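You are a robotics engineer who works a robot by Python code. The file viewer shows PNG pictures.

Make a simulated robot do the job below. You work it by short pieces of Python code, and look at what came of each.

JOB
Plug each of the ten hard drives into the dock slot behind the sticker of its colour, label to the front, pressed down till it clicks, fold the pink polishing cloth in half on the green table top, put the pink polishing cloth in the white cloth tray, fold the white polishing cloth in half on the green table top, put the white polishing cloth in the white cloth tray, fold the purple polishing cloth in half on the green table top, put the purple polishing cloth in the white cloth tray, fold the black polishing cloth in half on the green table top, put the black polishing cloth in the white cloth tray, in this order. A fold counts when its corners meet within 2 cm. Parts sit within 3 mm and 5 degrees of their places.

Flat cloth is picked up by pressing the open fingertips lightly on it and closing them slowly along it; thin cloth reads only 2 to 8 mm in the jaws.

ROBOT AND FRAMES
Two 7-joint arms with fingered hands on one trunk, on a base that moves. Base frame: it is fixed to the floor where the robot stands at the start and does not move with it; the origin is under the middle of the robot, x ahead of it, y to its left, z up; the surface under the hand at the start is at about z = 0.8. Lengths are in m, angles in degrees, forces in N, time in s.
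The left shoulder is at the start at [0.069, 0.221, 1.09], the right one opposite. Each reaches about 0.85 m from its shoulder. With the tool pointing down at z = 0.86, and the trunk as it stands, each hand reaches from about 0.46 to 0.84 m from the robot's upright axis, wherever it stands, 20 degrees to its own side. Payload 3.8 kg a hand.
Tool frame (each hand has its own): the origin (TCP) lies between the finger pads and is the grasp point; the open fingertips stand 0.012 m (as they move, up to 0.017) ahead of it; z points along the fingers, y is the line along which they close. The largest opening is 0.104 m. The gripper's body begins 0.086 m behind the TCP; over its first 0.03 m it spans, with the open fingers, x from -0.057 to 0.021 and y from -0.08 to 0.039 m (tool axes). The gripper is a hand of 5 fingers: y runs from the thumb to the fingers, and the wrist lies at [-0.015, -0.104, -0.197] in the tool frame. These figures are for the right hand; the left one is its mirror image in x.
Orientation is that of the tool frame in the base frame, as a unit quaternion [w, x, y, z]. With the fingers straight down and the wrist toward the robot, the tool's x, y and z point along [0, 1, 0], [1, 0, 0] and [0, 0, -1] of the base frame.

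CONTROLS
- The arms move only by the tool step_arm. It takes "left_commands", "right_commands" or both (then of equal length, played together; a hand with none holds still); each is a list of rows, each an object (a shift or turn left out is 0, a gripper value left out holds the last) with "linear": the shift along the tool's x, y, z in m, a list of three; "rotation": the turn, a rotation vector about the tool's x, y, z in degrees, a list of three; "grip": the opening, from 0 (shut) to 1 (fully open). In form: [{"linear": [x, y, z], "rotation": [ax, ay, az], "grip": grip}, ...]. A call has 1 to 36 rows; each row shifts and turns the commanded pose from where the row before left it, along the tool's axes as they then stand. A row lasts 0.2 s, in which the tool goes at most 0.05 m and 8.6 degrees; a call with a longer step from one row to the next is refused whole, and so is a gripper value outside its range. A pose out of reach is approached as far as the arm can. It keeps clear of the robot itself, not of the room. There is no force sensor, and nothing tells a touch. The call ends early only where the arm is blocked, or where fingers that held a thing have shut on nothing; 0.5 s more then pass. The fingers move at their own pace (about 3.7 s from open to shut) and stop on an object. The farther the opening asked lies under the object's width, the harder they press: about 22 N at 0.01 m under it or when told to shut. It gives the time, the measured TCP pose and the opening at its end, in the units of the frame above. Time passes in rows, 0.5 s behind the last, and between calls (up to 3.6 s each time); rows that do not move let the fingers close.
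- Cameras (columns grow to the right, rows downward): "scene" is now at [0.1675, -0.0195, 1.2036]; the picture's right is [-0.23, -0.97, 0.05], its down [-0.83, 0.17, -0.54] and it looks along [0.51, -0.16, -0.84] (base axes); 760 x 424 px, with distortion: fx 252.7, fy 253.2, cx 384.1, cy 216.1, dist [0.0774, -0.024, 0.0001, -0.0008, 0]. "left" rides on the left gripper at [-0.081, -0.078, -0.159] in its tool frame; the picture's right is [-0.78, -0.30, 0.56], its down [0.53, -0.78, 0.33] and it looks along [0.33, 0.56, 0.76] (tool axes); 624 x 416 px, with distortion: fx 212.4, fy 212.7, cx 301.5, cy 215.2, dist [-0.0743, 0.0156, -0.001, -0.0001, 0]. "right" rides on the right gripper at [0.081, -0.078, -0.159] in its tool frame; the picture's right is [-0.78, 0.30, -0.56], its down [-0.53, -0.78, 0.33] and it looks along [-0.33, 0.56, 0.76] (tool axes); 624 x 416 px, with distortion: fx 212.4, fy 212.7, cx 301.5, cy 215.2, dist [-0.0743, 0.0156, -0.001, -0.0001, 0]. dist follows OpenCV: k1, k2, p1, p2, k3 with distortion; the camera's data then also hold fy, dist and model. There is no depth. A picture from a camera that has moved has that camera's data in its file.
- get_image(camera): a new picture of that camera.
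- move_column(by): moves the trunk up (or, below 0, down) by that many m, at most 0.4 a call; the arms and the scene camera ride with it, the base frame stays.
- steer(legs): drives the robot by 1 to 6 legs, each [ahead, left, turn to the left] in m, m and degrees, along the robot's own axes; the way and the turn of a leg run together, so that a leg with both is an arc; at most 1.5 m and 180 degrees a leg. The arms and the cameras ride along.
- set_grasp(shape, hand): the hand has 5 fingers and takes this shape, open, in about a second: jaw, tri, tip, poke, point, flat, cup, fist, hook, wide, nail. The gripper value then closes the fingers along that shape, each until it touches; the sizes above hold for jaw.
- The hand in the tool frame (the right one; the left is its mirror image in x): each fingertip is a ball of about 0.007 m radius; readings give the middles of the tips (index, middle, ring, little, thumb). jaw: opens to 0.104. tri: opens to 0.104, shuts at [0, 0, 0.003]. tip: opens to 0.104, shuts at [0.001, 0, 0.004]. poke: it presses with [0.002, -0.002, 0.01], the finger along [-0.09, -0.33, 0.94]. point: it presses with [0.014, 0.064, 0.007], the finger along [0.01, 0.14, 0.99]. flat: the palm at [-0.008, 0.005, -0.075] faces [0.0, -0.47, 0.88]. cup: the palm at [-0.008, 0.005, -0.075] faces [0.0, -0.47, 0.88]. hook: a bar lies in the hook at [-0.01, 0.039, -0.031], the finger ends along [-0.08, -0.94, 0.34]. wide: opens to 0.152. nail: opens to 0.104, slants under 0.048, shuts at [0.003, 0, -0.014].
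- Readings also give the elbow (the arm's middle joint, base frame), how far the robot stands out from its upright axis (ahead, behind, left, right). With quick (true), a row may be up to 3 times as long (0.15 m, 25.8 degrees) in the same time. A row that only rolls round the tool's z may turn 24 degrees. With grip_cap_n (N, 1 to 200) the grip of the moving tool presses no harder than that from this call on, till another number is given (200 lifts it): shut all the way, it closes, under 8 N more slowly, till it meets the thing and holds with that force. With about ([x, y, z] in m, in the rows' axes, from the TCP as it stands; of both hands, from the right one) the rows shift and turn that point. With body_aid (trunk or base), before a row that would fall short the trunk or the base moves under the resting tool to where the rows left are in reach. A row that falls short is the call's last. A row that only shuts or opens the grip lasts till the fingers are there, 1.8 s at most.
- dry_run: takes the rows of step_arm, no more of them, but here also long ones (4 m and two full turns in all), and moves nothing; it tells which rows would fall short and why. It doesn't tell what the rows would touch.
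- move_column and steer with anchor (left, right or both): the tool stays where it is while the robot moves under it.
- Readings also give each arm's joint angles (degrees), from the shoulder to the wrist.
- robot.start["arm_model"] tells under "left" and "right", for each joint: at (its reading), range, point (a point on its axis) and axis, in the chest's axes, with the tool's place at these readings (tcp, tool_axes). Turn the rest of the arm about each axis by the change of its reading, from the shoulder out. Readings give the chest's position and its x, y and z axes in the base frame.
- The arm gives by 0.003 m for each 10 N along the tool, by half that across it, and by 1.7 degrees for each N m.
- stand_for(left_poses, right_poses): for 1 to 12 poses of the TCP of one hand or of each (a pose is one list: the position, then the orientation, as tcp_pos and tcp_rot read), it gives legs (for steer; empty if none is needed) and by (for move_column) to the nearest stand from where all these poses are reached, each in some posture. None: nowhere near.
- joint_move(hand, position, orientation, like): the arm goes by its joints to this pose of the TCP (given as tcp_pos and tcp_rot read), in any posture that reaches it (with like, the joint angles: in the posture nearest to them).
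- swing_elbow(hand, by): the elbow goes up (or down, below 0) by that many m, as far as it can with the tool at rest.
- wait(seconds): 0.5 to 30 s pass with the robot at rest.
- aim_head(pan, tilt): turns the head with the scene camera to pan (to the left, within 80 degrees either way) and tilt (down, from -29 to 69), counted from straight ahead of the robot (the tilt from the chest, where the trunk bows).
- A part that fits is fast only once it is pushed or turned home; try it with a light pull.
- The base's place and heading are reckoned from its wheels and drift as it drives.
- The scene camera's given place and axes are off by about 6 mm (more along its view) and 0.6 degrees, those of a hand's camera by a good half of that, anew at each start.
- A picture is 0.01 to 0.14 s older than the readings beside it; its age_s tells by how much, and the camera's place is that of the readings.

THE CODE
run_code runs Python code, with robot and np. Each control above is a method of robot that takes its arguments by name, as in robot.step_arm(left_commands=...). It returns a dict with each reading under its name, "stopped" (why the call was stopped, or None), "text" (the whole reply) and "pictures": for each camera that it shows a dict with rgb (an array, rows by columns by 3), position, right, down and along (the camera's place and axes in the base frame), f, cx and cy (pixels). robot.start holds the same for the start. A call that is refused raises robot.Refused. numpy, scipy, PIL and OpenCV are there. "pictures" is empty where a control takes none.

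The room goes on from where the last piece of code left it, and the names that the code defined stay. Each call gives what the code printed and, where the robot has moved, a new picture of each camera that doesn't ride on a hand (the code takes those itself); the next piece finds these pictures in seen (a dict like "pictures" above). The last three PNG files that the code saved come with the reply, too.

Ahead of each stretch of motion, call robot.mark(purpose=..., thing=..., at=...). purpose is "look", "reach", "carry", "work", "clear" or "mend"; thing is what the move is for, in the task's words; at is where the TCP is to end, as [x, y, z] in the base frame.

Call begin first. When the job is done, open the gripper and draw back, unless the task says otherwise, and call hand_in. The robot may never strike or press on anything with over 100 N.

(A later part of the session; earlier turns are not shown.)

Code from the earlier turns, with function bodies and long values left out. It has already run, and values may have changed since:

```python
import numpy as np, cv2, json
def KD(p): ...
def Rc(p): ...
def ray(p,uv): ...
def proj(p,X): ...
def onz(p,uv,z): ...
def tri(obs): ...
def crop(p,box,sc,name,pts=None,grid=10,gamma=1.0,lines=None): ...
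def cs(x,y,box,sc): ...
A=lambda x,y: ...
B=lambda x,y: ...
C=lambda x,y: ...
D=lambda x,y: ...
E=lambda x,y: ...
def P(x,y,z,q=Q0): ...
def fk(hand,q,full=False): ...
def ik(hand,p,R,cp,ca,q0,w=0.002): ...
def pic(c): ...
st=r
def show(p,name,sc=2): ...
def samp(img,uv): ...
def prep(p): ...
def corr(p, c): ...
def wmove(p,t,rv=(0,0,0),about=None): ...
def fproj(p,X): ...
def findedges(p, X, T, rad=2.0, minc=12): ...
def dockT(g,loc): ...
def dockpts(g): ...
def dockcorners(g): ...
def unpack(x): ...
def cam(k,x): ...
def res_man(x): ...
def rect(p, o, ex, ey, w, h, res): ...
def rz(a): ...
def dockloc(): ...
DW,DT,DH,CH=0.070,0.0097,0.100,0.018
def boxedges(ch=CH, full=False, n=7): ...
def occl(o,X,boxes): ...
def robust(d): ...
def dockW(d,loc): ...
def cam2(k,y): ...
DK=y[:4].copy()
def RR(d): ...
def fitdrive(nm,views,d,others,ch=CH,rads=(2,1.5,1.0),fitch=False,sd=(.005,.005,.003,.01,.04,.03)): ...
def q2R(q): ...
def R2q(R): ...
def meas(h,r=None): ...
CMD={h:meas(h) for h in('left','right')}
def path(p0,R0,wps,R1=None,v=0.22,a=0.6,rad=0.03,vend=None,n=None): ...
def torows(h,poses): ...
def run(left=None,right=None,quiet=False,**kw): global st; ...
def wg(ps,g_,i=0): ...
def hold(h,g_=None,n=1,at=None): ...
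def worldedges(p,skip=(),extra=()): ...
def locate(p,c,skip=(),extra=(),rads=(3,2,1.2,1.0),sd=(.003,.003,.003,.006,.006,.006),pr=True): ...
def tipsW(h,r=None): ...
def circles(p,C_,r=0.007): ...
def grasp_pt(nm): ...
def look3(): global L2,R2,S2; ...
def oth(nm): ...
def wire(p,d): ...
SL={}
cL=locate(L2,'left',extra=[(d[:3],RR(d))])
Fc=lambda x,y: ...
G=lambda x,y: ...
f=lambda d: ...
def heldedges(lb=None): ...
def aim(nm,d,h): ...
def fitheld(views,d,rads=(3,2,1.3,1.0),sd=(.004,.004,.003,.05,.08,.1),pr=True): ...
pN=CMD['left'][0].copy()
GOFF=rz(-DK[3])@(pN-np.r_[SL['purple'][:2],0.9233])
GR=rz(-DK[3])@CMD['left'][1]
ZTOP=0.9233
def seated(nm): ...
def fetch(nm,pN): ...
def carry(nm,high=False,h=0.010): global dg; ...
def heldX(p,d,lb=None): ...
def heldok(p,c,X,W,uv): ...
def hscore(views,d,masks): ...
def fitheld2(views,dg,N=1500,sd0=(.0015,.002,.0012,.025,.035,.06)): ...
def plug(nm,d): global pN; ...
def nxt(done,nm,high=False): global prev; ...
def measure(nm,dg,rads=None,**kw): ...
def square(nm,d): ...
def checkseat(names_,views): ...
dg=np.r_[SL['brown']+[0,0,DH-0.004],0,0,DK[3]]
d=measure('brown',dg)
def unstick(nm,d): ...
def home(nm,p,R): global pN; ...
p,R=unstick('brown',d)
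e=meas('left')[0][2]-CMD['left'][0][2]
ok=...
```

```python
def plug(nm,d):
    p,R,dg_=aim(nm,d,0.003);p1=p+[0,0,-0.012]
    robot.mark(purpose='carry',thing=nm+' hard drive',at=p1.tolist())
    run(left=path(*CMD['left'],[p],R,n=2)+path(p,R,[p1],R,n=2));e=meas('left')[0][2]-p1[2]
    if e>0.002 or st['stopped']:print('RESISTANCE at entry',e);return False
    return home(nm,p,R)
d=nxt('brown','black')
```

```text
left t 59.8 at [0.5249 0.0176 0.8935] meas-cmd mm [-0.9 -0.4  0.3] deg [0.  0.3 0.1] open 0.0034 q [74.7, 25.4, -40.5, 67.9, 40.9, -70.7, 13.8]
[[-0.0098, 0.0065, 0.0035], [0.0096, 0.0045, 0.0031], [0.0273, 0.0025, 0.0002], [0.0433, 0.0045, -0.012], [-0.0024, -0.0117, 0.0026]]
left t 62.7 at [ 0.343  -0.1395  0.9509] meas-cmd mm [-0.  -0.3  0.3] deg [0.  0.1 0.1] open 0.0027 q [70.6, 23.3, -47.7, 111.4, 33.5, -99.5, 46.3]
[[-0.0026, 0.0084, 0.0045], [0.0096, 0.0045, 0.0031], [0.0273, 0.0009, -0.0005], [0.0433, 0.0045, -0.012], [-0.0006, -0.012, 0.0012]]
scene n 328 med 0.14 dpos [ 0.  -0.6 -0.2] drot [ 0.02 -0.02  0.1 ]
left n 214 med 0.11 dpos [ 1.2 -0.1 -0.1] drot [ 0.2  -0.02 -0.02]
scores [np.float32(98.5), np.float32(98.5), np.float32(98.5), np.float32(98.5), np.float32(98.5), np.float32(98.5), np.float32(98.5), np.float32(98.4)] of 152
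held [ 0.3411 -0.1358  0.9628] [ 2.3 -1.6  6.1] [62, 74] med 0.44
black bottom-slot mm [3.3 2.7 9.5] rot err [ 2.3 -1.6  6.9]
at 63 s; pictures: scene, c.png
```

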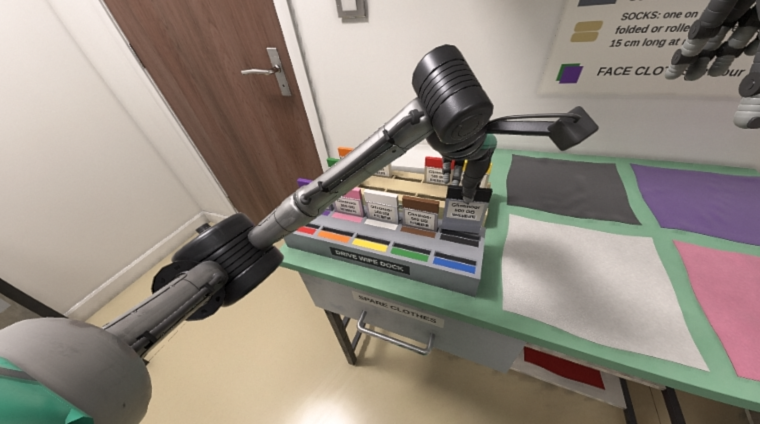

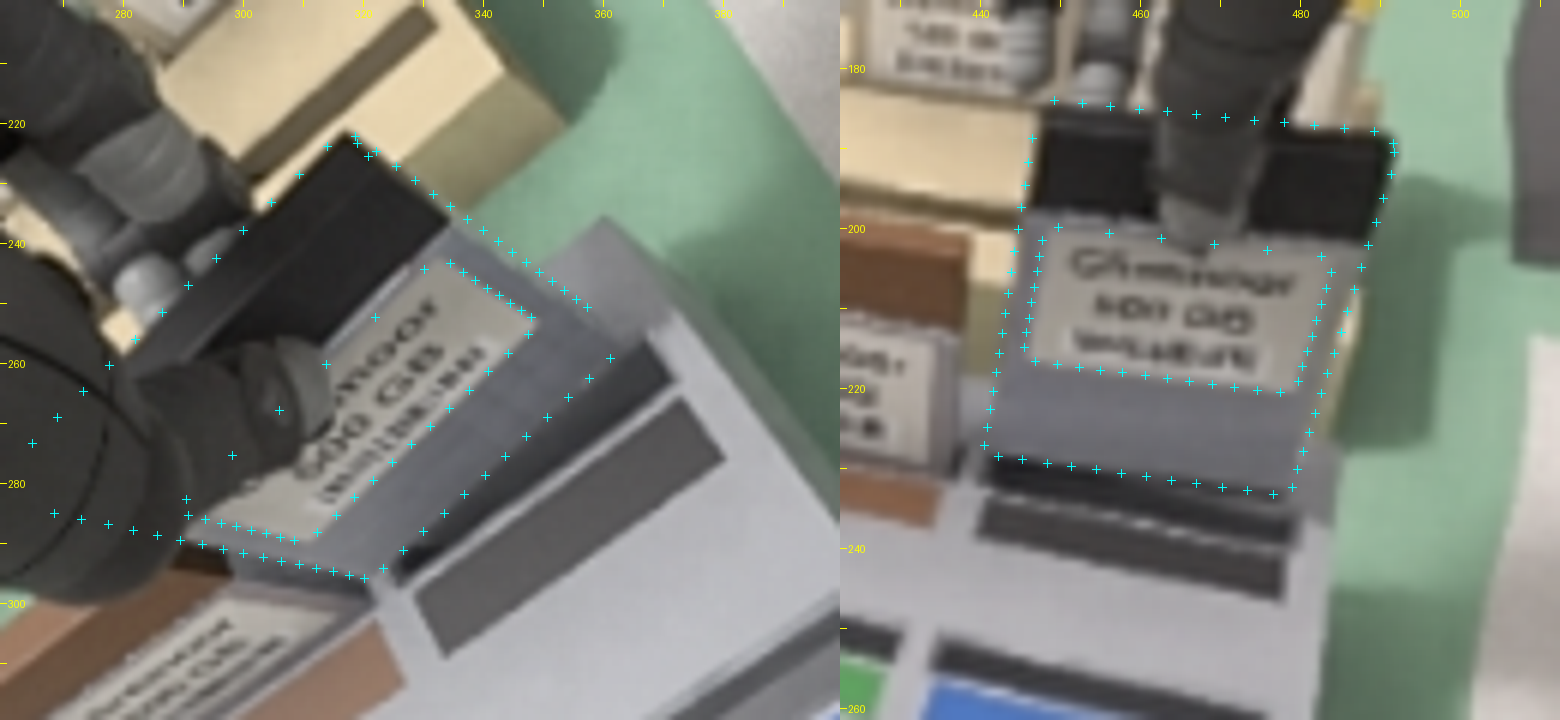

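```python
def square(nm,d):
    d=d.copy();d[5]=DK[3]+(d[5]-DK[3])*0.85
    p,R,dg_=aim(nm,d,0.0045)
    robot.mark(purpose='carry',thing=nm+' hard drive',at=p.tolist())
    run(left=path(*CMD['left'],[p],R,n=3))
    return measure(nm,dg_)
def err(nm,d):
    return np.abs((d[:3]+RR(d)@[0,0,-DH]-SL[nm])[:2]).max(),np.abs(np.degrees(d[3:6]-[0,0,DK[3]])).max()
d=square('black',d);e=err('black',d)
ok=e[0]<0.002 and e[1]<3 and plug('black',d)
```

```text
left t 63.7 at [ 0.3407 -0.1385  0.9466] meas-cmd mm [-0.9 -0.1  0.7] deg [0.2 0.2 0. ] open 0.0029 q [68.5, 25.1, -44.9, 111.4, 38.8, -95.3, 41.1]
scene n 325 med 0.15 dpos [-0.7 -0.7 -1.2] drot [ 0.04 -0.16  0.08]
left n 188 med 0.1 dpos [ 1.5 -0.2 -0.2] drot [ 0.23  0.08 -0.04]
scores [np.float32(101.9), np.float32(101.8), np.float32(101.8), np.float32(101.8), np.float32(101.8), np.float32(101.8), np.float32(101.8), np.float32(93.9)] of 153
held [ 0.3393 -0.1341  0.9584] [ 0.  -0.2  0.3] [65, 70] med 0.42
black bottom-slot mm [-0.7  0.2  4.9] rot err [ 0.  -0.2  1.2]
left t 65.0 at [ 0.3419 -0.139   0.9327] meas-cmd mm [-0.7 -0.4  0.7] deg [ 0.1 -0.1  0.2] open 0.0019 q [66.9, 25.7, -45.4, 111.3, 38.3, -93.2, 40.2]
left t 66.5 at [ 0.3417 -0.1378  0.9105] meas-cmd mm [-0.9  0.8  7. ] deg [-0.1 -0.4  0.5] open 0.0021 q [64.0, 26.8, -46.4, 111.7, 36.2, -90.3, 40.4]
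depth by arm mm 30.5
left t 67.0 at [ 0.3423 -0.1373  0.9111] meas-cmd mm [-0.3  1.3 -2.3] deg [0.2 0.  0.7] open 0.0021 q [64.4, 26.5, -46.3, 111.6, 36.5, -91.2, 40.5]
pull: rose 0.6 mm, lag 2.3 mm
scene n 326 med 0.12 dpos [ 0.4 -0.7  0.6] drot [0.06 0.08 0.06]
left n 150 med 0.11 dpos [1.6 0.5 0.1] drot [ 0.11  0.1  -0.11]
held [ 0.3418 -0.1343  0.9213] [ 0.1  0.7 -2.6] [37, 40] med 0.46
black bottom-slot mm [  0.2   0.1 -32.2] rot err [ 0.1  0.7 -1.7]
LATCHED
at 67 s; pictures: scene, c.png
```

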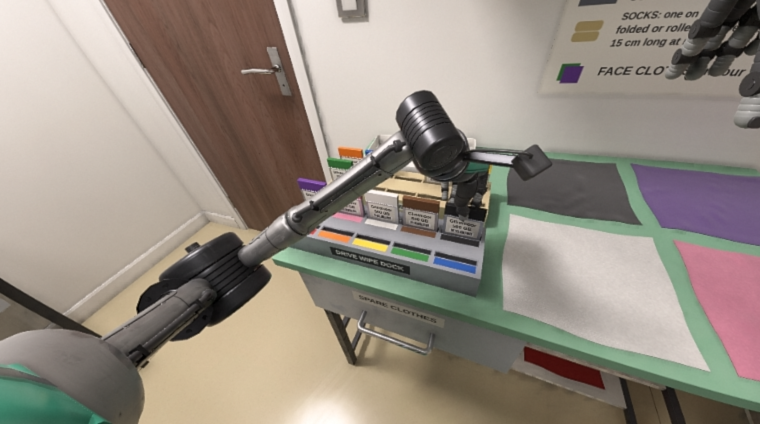

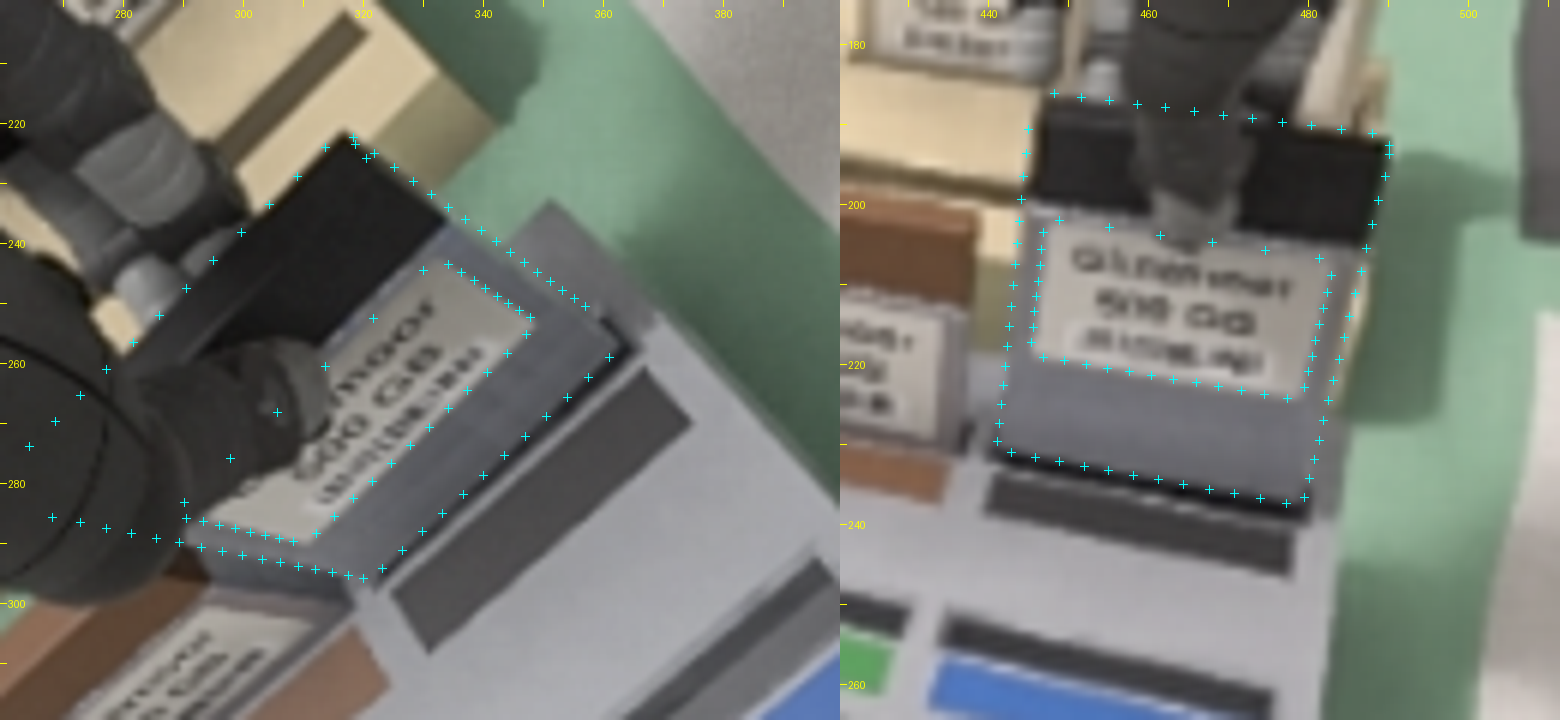

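```python
R=rz(DK[3])@GR;ps=[]
for nm in('blue','green','yellow','orange','red'):
    t_=SL[nm]+[0,0,DH]+GOFF
    ps+=[(np.r_[t_[:2],1.034],R),(np.r_[t_[:2],0.90],R),(np.r_[t_[:2],1.034],R)]
r=robot.dry_run(left_commands=torows('left',ps));print(r['text'])
if r['text'].startswith('every row'):
    d=nxt('black','red',high=True)
```

```text
every row is in reach
left fingertips at the last pose, as now bent (base frame): [[0.294, 0.171, 1.031], [0.294, 0.191, 1.031], [0.293, 0.208, 1.035], [0.298, 0.223, 1.047], [0.276, 0.183, 1.031]]
left t 73.1 at [ 0.5236 -0.0621  0.8943] meas-cmd mm [-0.8 -0.3  0.9] deg [ 0.3 -0.2 -0. ] open 0.0034 q [77.2, 18.0, -46.0, 66.7, 36.4, -71.3, 22.0]
[[-0.0046, 0.0098, 0.004], [0.0106, 0.0069, 0.0036], [0.0266, 0.004, 0.0005], [0.0424, 0.0056, -0.0131], [-0.0008, -0.0098, 0.003]]
left t 76.6 at [0.2876 0.1817 0.9515] meas-cmd mm [-0.4  0.   0.9] deg [-0.2 -0.2  0.2] open 0.0026 q [20.2, 61.9, 14.7, 122.0, 64.9, -83.4, 13.4]
[[-0.0066, 0.0093, 0.004], [0.0107, 0.006, 0.0028], [0.0271, 0.0037, -0.0007], [0.0434, 0.0048, -0.0133], [-0.0008, -0.0108, 0.0021]]
scene n 403 med 0.15 dpos [-0.3  0.5  1.2] drot [-0.1   0.04 -0.01]
left n 342 med 0.14 dpos [ 1.2 -1.3  1.3] drot [ 0.19  0.28 -0.2 ]
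scores [np.float32(90.3), np.float32(90.3), np.float32(90.3), np.float32(90.3), np.float32(90.2), np.float32(90.2), np.float32(89.8), np.float32(89.7)] of 151
held [0.2865 0.1833 0.9631] [ 0.5 -1.4  1.4] [62, 65] med 0.35
red bottom-slot mm [ 3.5 -2.3  9.6] rot err [ 0.5 -1.4  2.3]
at 77 s; pictures: scene, c.png
```

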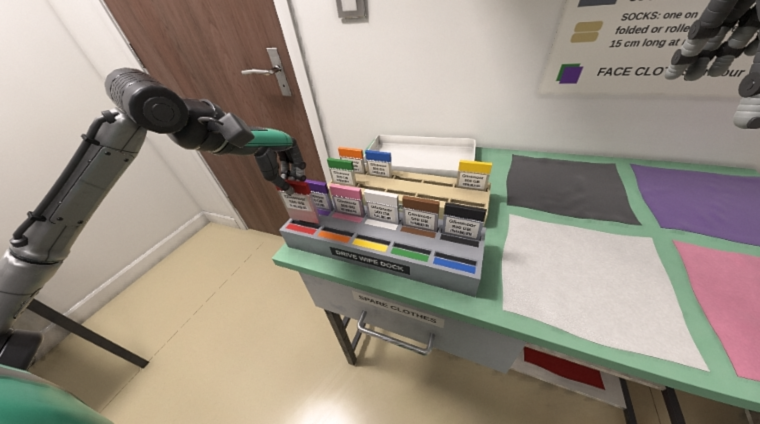

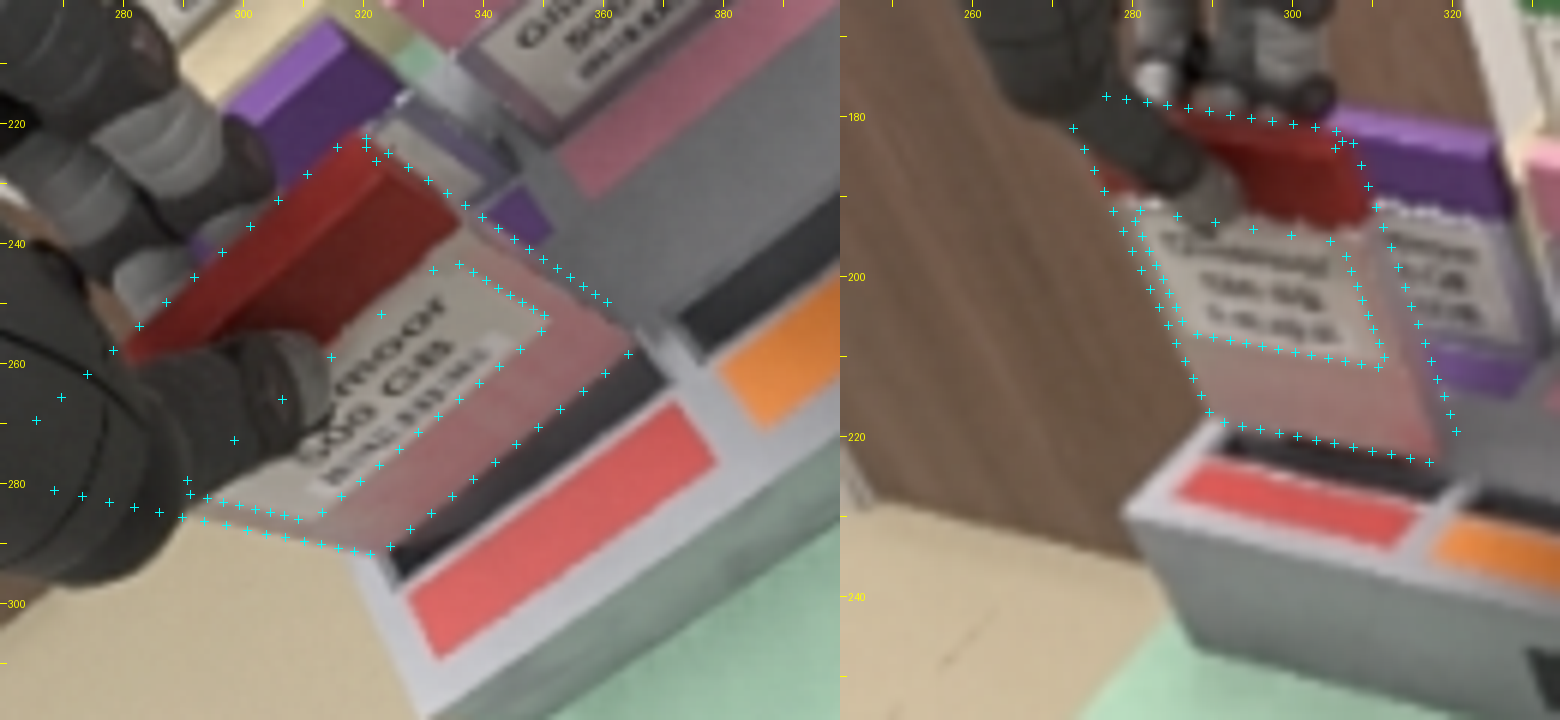

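```python
ok=plug('red',d)
if ok: d=nxt('red','orange',high=True)
```

```text
left t 77.7 at [0.2851 0.1843 0.9325] meas-cmd mm [-1.3 -0.5  0.5] deg [-0.1  0.  -0.2] open 0.0026 q [17.8, 60.6, 15.6, 120.4, 66.4, -82.5, 8.9]
left t 78.8 at [0.2858 0.1852 0.9102] meas-cmd mm [-0.6  0.4  6.7] deg [-0.2 -0.5 -0.1] open 0.003 q [13.9, 58.4, 16.2, 120.6, 63.7, -79.8, 7.6]
depth by arm mm 30.8
left t 79.6 at [0.2856 0.1851 0.9111] meas-cmd mm [-0.8  0.3 -2. ] deg [-0.3  0.2 -0.1] open 0.003 q [14.5, 58.8, 16.1, 120.6, 64.3, -80.6, 8.0]
pull: rose 0.9 mm, lag 2.0 mm
scene n 401 med 0.14 dpos [-0.1  0.6  1.2] drot [-0.1   0.06 -0.01]
left n 304 med 0.16 dpos [ 1.7 -1.7  1.5] drot [ 0.29  0.34 -0.23]
held [0.2857 0.1873 0.9228] [-0.2 -0.1 -1.5] [40, 43] med 0.31
red bottom-slot mm [  0.6   0.4 -30.7] rot err [-0.2 -0.1 -0.6]
LATCHED
left t 85.3 at [0.5278 0.1777 0.8944] meas-cmd mm [-0.5 -0.4  1. ] deg [ 0.  -0.1 -0. ] open 0.0021 q [73.6, 33.6, -27.9, 57.1, 48.9, -68.7, -8.8]
[[-0.0056, 0.0107, 0.0038], [0.0098, 0.007, 0.003], [0.0273, 0.0038, 0.0012], [0.042, 0.0053, -0.0121], [-0.0013, -0.0104, 0.0033]]
left t 88.4 at [0.2858 0.1008 0.9516] meas-cmd mm [-0.9 -0.9  1. ] deg [0.1 0.  0.1] open 0.0 q [34.6, 57.7, -3.1, 128.8, 56.9, -88.8, 25.7]
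[[-0.0073, 0.0088, 0.0051], [0.0114, 0.0073, 0.0038], [0.0285, 0.0059, 0.0016], [0.042, 0.0053, -0.0121], [-0.0005, -0.0098, 0.0027]]
scene n 362 med 0.13 dpos [-0.2  0.6  1.3] drot [-0.09  0.06 -0.02]
left n 301 med 0.13 dpos [ 1.1 -0.9  0.7] drot [ 0.19  0.21 -0.15]
scores [np.float32(88.7), np.float32(88.7), np.float32(88.6), np.float32(88.6), np.float32(88.6), np.float32(86.7), np.float32(86.5), np.float32(86.4)] of 151
held [0.2852 0.1036 0.9619] [ 0.5 -2.1 -1.6] [61, 65] med 0.36
orange bottom-slot mm [ 4.8 -2.1  8.5] rot err [ 0.5 -2.1 -0.7]
at 88 s; pictures: scene, c.png
```

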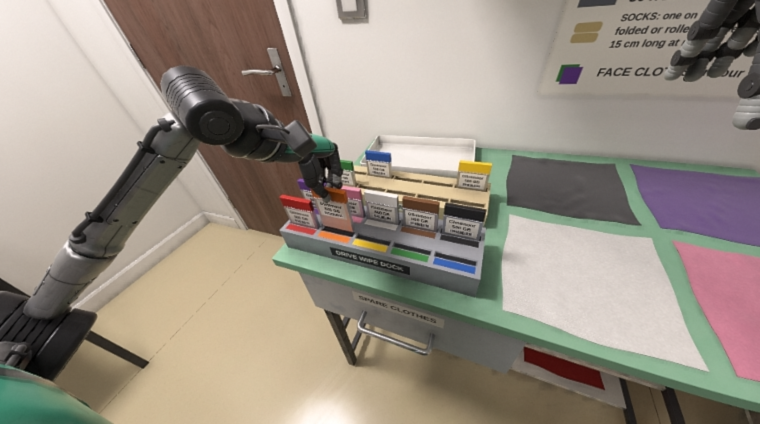

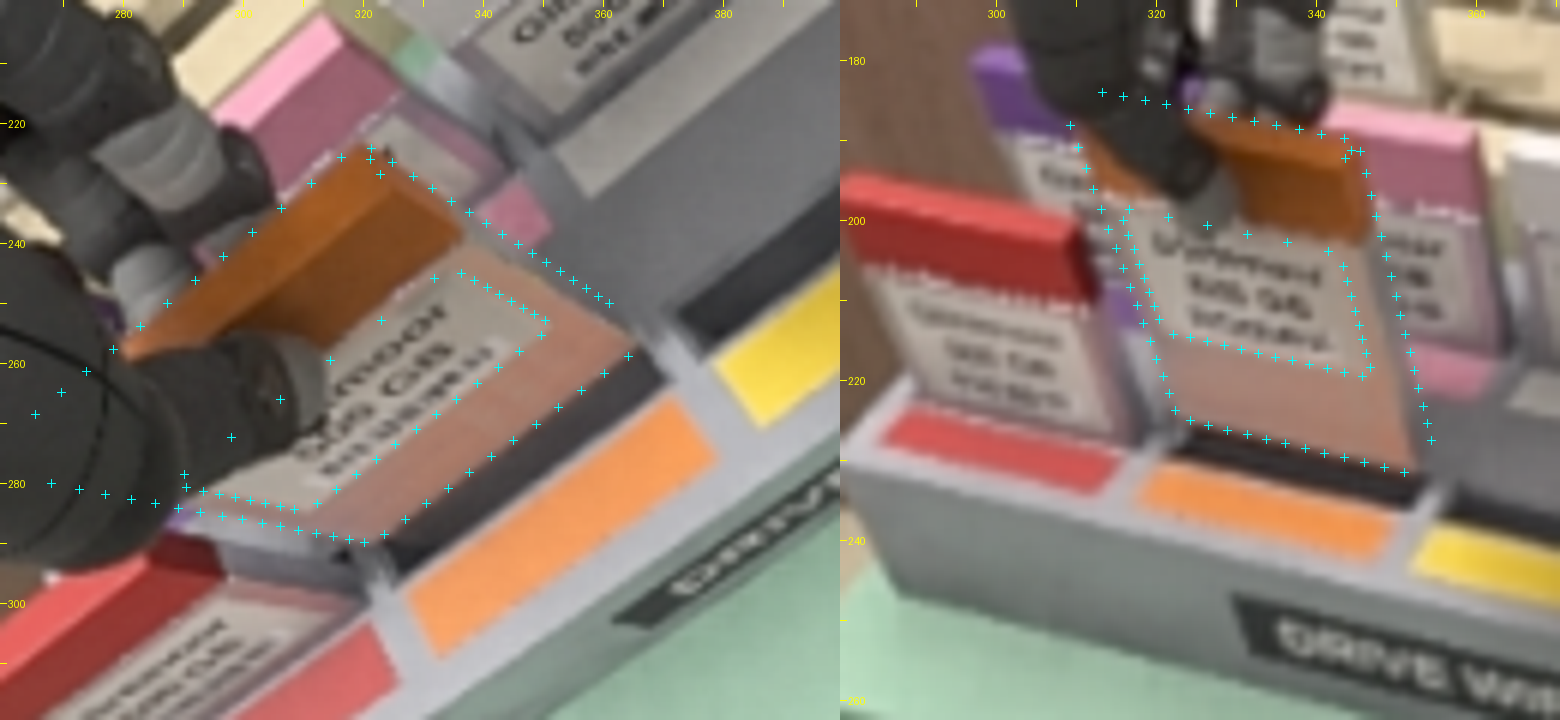

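```python
ok=plug('orange',d)
if ok: d=nxt('orange','yellow',high=True)
```

```text
left t 89.7 at [0.2845 0.1042 0.9336] meas-cmd mm [-0.7 -0.4  0.5] deg [-0.2  0.1  0.1] open 0.0 q [32.2, 57.6, -2.9, 127.8, 57.0, -88.1, 25.8]
left t 91.2 at [0.2849 0.1046 0.9114] meas-cmd mm [-0.3  0.   6.8] deg [-0.1 -0.3  0.2] open 0.0008 q [26.9, 57.4, -1.9, 128.2, 54.4, -84.3, 25.3]
depth by arm mm 30.7
left t 91.9 at [0.2845 0.104  0.9124] meas-cmd mm [-0.7 -0.6 -1.9] deg [-0.2  0.2 -0.1] open 0.0007 q [27.9, 57.5, -2.3, 128.1, 55.1, -85.2, 25.3]
pull: rose 1.0 mm, lag 1.9 mm
scene n 370 med 0.13 dpos [-0.1  0.5  0.8] drot [-0.08  0.03 -0.02]
left n 287 med 0.15 dpos [ 1.3 -0.9  0.7] drot [ 0.2   0.21 -0.19]
held [0.284  0.1068 0.9231] [ 0.1 -0.3 -1.4] [38, 44] med 0.32
orange bottom-slot mm [  0.6   0.5 -30.4] rot err [ 0.1 -0.3 -0.5]
LATCHED
left t 98.3 at [ 0.5222 -0.1421  0.8942] meas-cmd mm [-0.8 -0.6  0.3] deg [ 0.2  0.1 -0.3] open 0.0029 q [78.3, 6.0, -44.8, 59.9, 28.1, -72.4, 25.1]
[[-0.0084, 0.0091, 0.0041], [0.0105, 0.0066, 0.004], [0.0283, 0.0036, 0.0008], [0.043, 0.0045, -0.0115], [-0.0031, -0.0109, 0.0029]]
left t 101.6 at [0.2848 0.0217 0.9511] meas-cmd mm [-0.7 -0.   0.5] deg [ 0.   0.1 -0.2] open 0.0026 q [54.2, 57.0, -28.0, 131.4, 53.3, -89.7, 40.6]
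[[-0.0027, 0.0088, 0.0037], [0.0099, 0.0061, 0.0038], [0.0272, 0.0007, -0.0007], [0.0427, 0.0036, -0.0121], [0.0, -0.0115, 0.0028]]
scene n 337 med 0.13 dpos [-0.1  1.   1.4] drot [-0.13  0.08 -0.06]
left n 242 med 0.13 dpos [ 1.1 -0.1  0.1] drot [ 0.14  0.12 -0.07]
scores [np.float32(80.8), np.float32(80.8), np.float32(79.7), np.float32(79.6), np.float32(79.6), np.float32(79.2), np.float32(78.9), np.float32(76.8)] of 151
held [0.2836 0.0248 0.9631] [ 2.2 -2.1  4.1] [43, 47] med 0.54
yellow bottom-slot mm [4.2 2.2 9.8] rot err [ 2.2 -2.1  5. ]
at 102 s; pictures: scene, c.png
```

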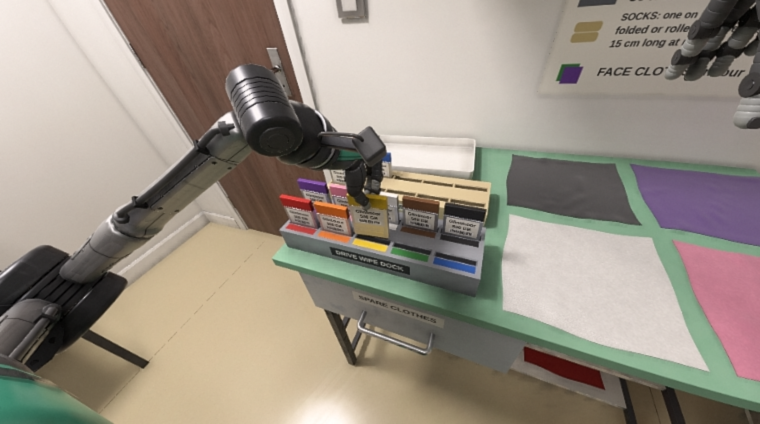

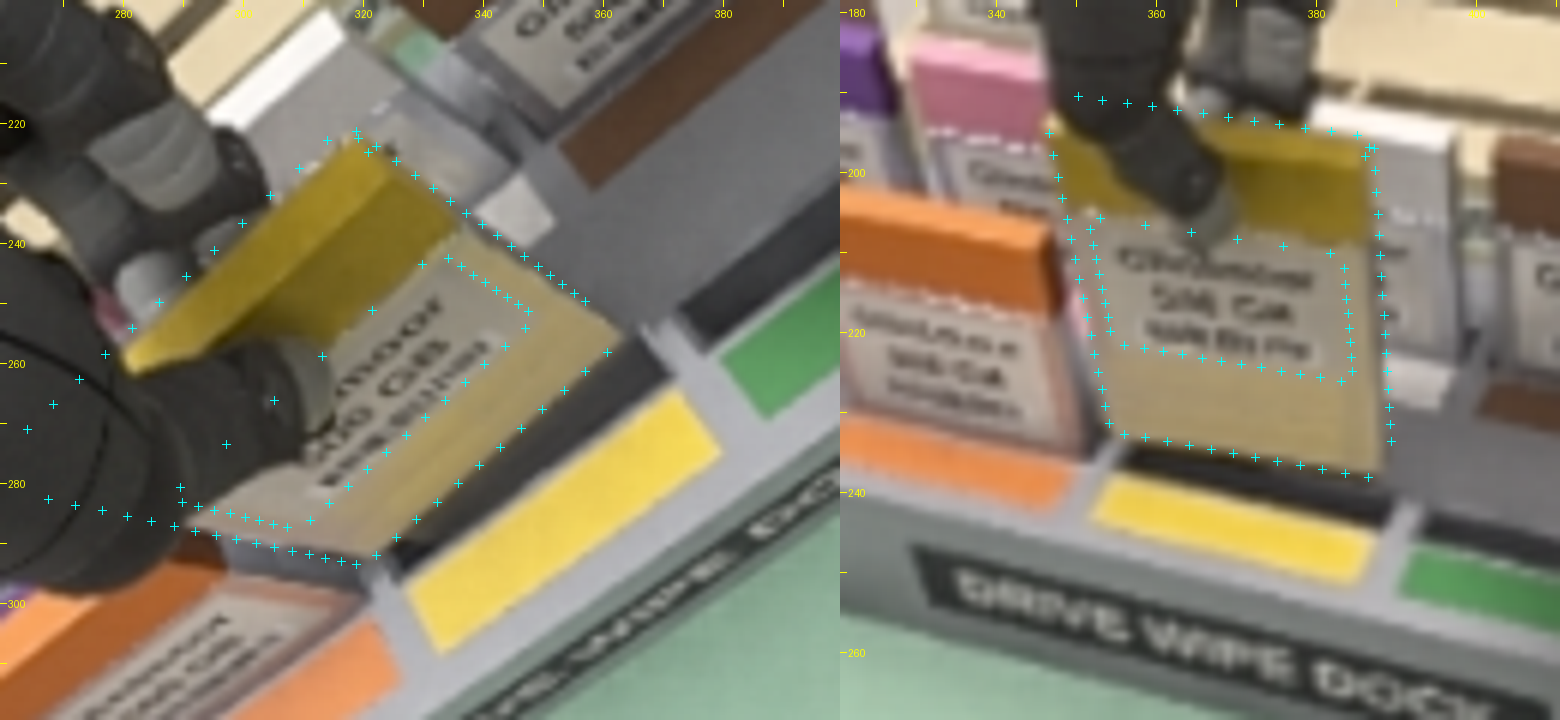

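```python
d2=d.copy();d2[1]-=0.001
d=square('yellow',d2)
crop(cL,(290,220,390,310),10,'a.png',gamma=0.8)
```

```text
left t 102.7 at [0.2841 0.0239 0.9465] meas-cmd mm [-0. -0.  1.] deg [-0.1 -0.1 -0.1] open 0.0023 q [51.8, 58.5, -25.3, 129.3, 59.1, -85.9, 35.7]
scene n 340 med 0.13 dpos [-0.2  1.5  1.8] drot [-0.18  0.1  -0.09]
left n 236 med 0.11 dpos [ 1.1 -0.3  0.1] drot [ 0.18  0.14 -0.09]
scores [np.float32(91.3), np.float32(91.3), np.float32(91.2), np.float32(91.2), np.float32(91.1), np.float32(90.8), np.float32(90.7), np.float32(90.7)] of 152
held [0.2834 0.028  0.9584] [-0.2  1.5  2.7] [60, 67] med 0.44
yellow bottom-slot mm [-2.   0.9  4.9] rot err [-0.2  1.5  3.5]
at 103 s; pictures: scene, c.png, a.png
```

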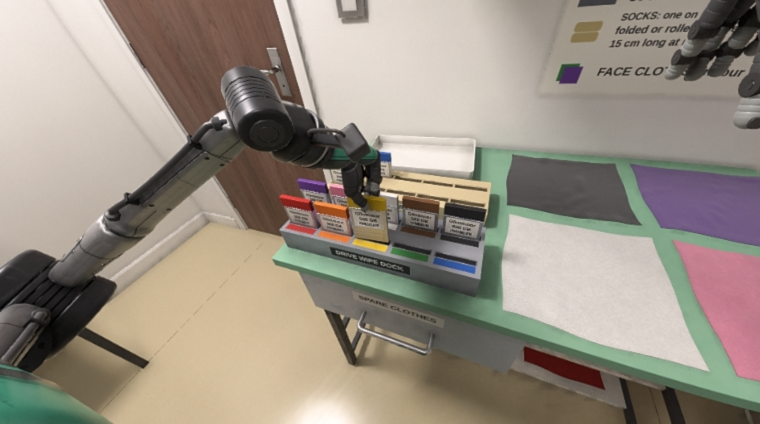

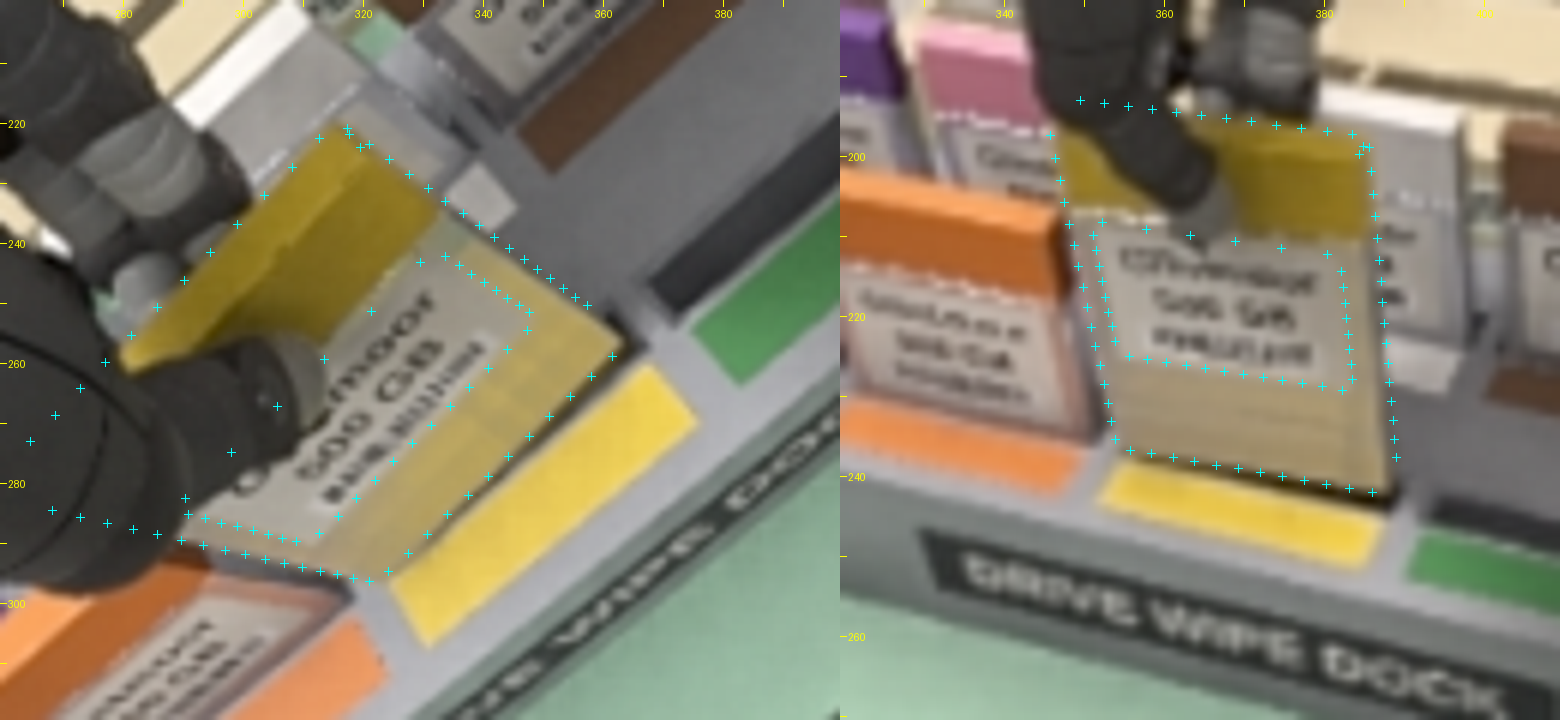

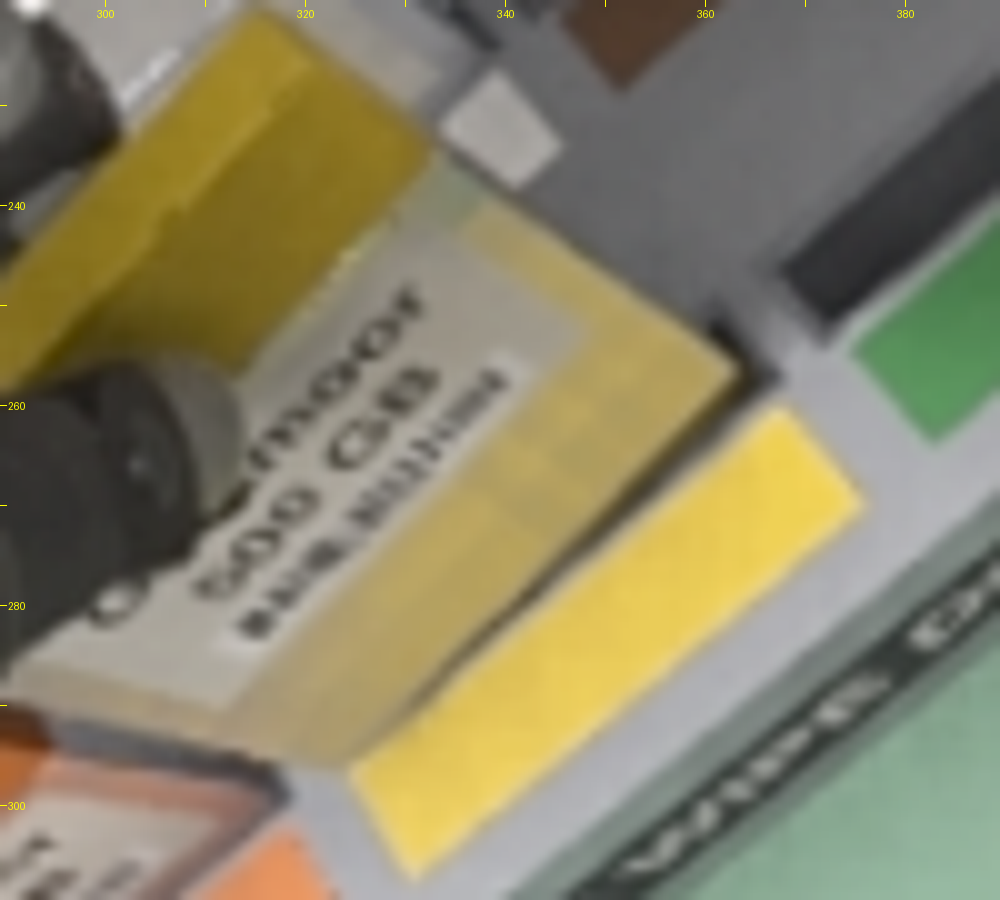

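```python
d2=d.copy();d2[5]=DK[3]+(d[5]-DK[3])*0.85
ok=plug('yellow',d2)
if ok: d=nxt('yellow','green',high=True)
```

```text
left t 103.9 at [0.2838 0.0222 0.9317] meas-cmd mm [ 0.1 -0.4  0.1] deg [ 0.1  0.1 -0. ] open 0.0023 q [48.1, 60.1, -24.8, 130.3, 58.3, -81.2, 33.1]
left t 105.1 at [0.283  0.0216 0.9105] meas-cmd mm [-0.7 -1.   7.4] deg [-0.1 -0.6  0. ] open 0.0027 q [44.0, 61.2, -25.3, 130.7, 55.5, -77.2, 33.4]
depth by arm mm 30.1
left t 105.9 at [0.2837 0.0232 0.9118] meas-cmd mm [-0.   0.6 -1.6] deg [0.1 0.2 0.3] open 0.0025 q [44.9, 60.8, -25.5, 130.5, 56.0, -78.5, 33.4]
pull: rose 1.3 mm, lag 1.6 mm
scene n 327 med 0.13 dpos [-0.8  1.2  0.9] drot [-0.15 -0.01 -0.09]
left n 233 med 0.14 dpos [ 0.9 -0.3  0.2] drot [ 0.11  0.15 -0.25]
held [0.2838 0.0271 0.9221] [ 0.1 -0.2 -1.1] [43, 41] med 0.39
yellow bottom-slot mm [  1.2   0.8 -31.3] rot err [ 0.1 -0.2 -0.2]
LATCHED
left t 111.7 at [0.468  0.1789 0.8936] meas-cmd mm [-0.3 -0.2  0.2] deg [ 0.   0.1 -0.2] open 0.0039 q [63.2, 46.6, -29.3, 78.9, 55.5, -70.3, 1.3]
[[-0.0064, 0.0101, 0.005], [0.0114, 0.0071, 0.0048], [0.0282, 0.0045, -0.0005], [0.0424, 0.0057, -0.0117], [-0.001, -0.0087, 0.0019]]
left t 114.9 at [ 0.2835 -0.0589  0.951 ] meas-cmd mm [-0.8 -0.6  0.4] deg [ 0.1  0.2 -0.3] open 0.0035 q [70.5, 46.9, -47.7, 129.7, 48.1, -94.6, 52.6]
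[[-0.0051, 0.0102, 0.0041], [0.0114, 0.0071, 0.0048], [0.0268, 0.0034, 0.0002], [0.0428, 0.0049, -0.0121], [-0.0014, -0.0096, 0.0024]]
scene n 325 med 0.13 dpos [0.2 0.2 1. ] drot [-0.05  0.09 -0.  ]
left n 214 med 0.12 dpos [1.3 0.5 0.1] drot [ 0.06  0.11 -0.  ]
scores [np.float32(95.3), np.float32(95.3), np.float32(95.3), np.float32(95.3), np.float32(95.3), np.float32(95.3), np.float32(95.3), np.float32(95.3)] of 150
held [ 0.2838 -0.0547  0.963 ] [0.3 0.7 4.2] [62, 70] med 0.47
green bottom-slot mm [ 1.  -0.8  9.5] rot err [0.3 0.7 5.1]
at 115 s; pictures: scene, c.png
```

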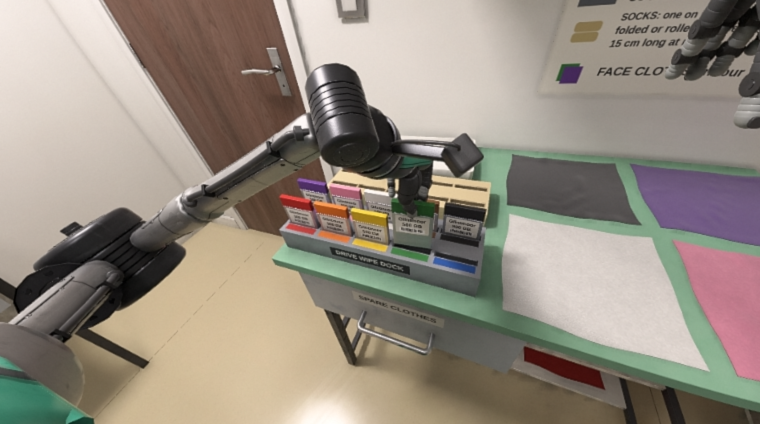

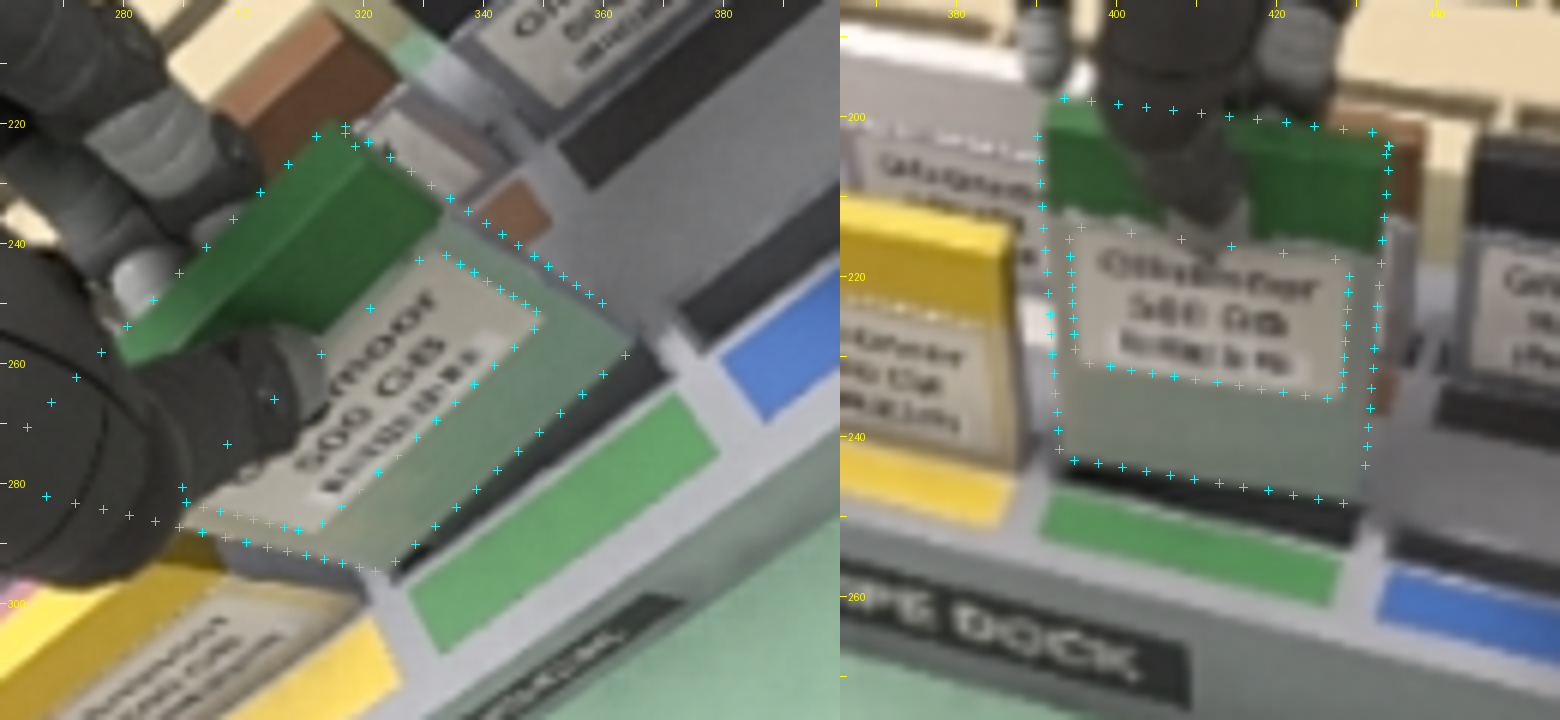

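```python
d=square('green',d);e=err('green',d)
ok=e[0]<0.0025 and e[1]<3.5 and plug('green',d)
if ok: d=nxt('green','blue',high=True)
```

```text
left t 116.0 at [ 0.2822 -0.0576  0.9459] meas-cmd mm [ 0.3 -0.5  0.3] deg [ 0.  -0.1 -0.2] open 0.0032 q [68.4, 49.5, -46.5, 130.8, 49.4, -89.9, 48.8]
scene n 330 med 0.13 dpos [-0.3  0.6  1. ] drot [-0.09  0.04 -0.04]
left n 227 med 0.11 dpos [0.9 0.4 0.1] drot [0.12 0.05 0.02]
scores [np.float32(91.3), np.float32(91.2), np.float32(91.2), np.float32(91.2), np.float32(91.2), np.float32(91.2), np.float32(91.2), np.float32(91.2)] of 151
held [ 0.2827 -0.0526  0.9578] [ 0.1 -0.6 -0.5] [57, 69] med 0.43
green bottom-slot mm [2.2 0.9 4.3] rot err [ 0.1 -0.6  0.3]
left t 117.2 at [ 0.2806 -0.0576  0.9324] meas-cmd mm [-0.1  0.3  0.1] deg [-0.  -0.1 -0.3] open 0.0032 q [66.5, 50.2, -47.1, 131.0, 48.6, -88.2, 48.6]
left t 118.4 at [ 0.2811 -0.0577  0.9105] meas-cmd mm [0.4 0.2 6.7] deg [-0.1 -0.6 -0.2] open 0.0034 q [63.3, 51.2, -48.4, 131.3, 45.0, -85.0, 49.0]
depth by arm mm 30.8
left t 119.1 at [ 0.2811 -0.058   0.9114] meas-cmd mm [ 0.4 -0.1 -2. ] deg [-0.1 -0.  -0.3] open 0.0032 q [63.8, 50.9, -48.2, 131.2, 45.9, -85.8, 48.9]
pull: rose 0.9 mm, lag 2.0 mm
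scene n 256 med 0.14 dpos [-0.3  1.2  1. ] drot [-0.14  0.05 -0.08]
left n 196 med 0.12 dpos [1.4 0.6 0. ] drot [ 0.1   0.14 -0.07]
held [ 0.2819 -0.053   0.9228] [-0.  -0.3 -1.5] [44, 55] med 0.47
green bottom-slot mm [  0.7   0.3 -30.7] rot err [-0.  -0.3 -0.6]
LATCHED
left t 125.3 at [0.5272 0.0976 0.894 ] meas-cmd mm [ 0.1 -0.4  0.8] deg [ 0.2 -0.1 -0.6] open 0.0027 q [78.3, 35.8, -47.1, 65.0, 54.1, -64.7, 7.2]
[[-0.0046, 0.0088, 0.0039], [0.0112, 0.0068, 0.0036], [0.0276, 0.0032, 0.001], [0.0433, 0.0036, -0.0117], [-0.0012, -0.0102, 0.0028]]
left t 128.7 at [ 0.2817 -0.139   0.9503] meas-cmd mm [-1.3 -0.7 -0.3] deg [ 0.1  0.  -0.1] open 0.0016 q [84.0, 35.4, -63.8, 124.0, 46.3, -96.2, 64.4]
[[-0.0046, 0.0088, 0.0039], [0.0131, 0.0046, 0.0041], [0.0278, 0.0027, 0.0003], [0.0433, 0.0036, -0.0117], [0.001, -0.012, 0.0026]]
scene n 319 med 0.12 dpos [-0.   0.8  1.5] drot [-0.11  0.11 -0.08]
left n 183 med 0.12 dpos [1.8 0.7 0.2] drot [0.04 0.07 0.07]
scores [np.float32(92.9), np.float32(92.9), np.float32(92.9), np.float32(92.9), np.float32(92.9), np.float32(92.9), np.float32(92.8), np.float32(92.8)] of 150
held [ 0.2811 -0.1346  0.9619] [ 0.6 -1.4  5.1] [68, 71] med 0.43
blue bottom-slot mm [3.2 0.  8.4] rot err [ 0.6 -1.4  5.9]
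at 129 s; pictures: scene, c.png
```

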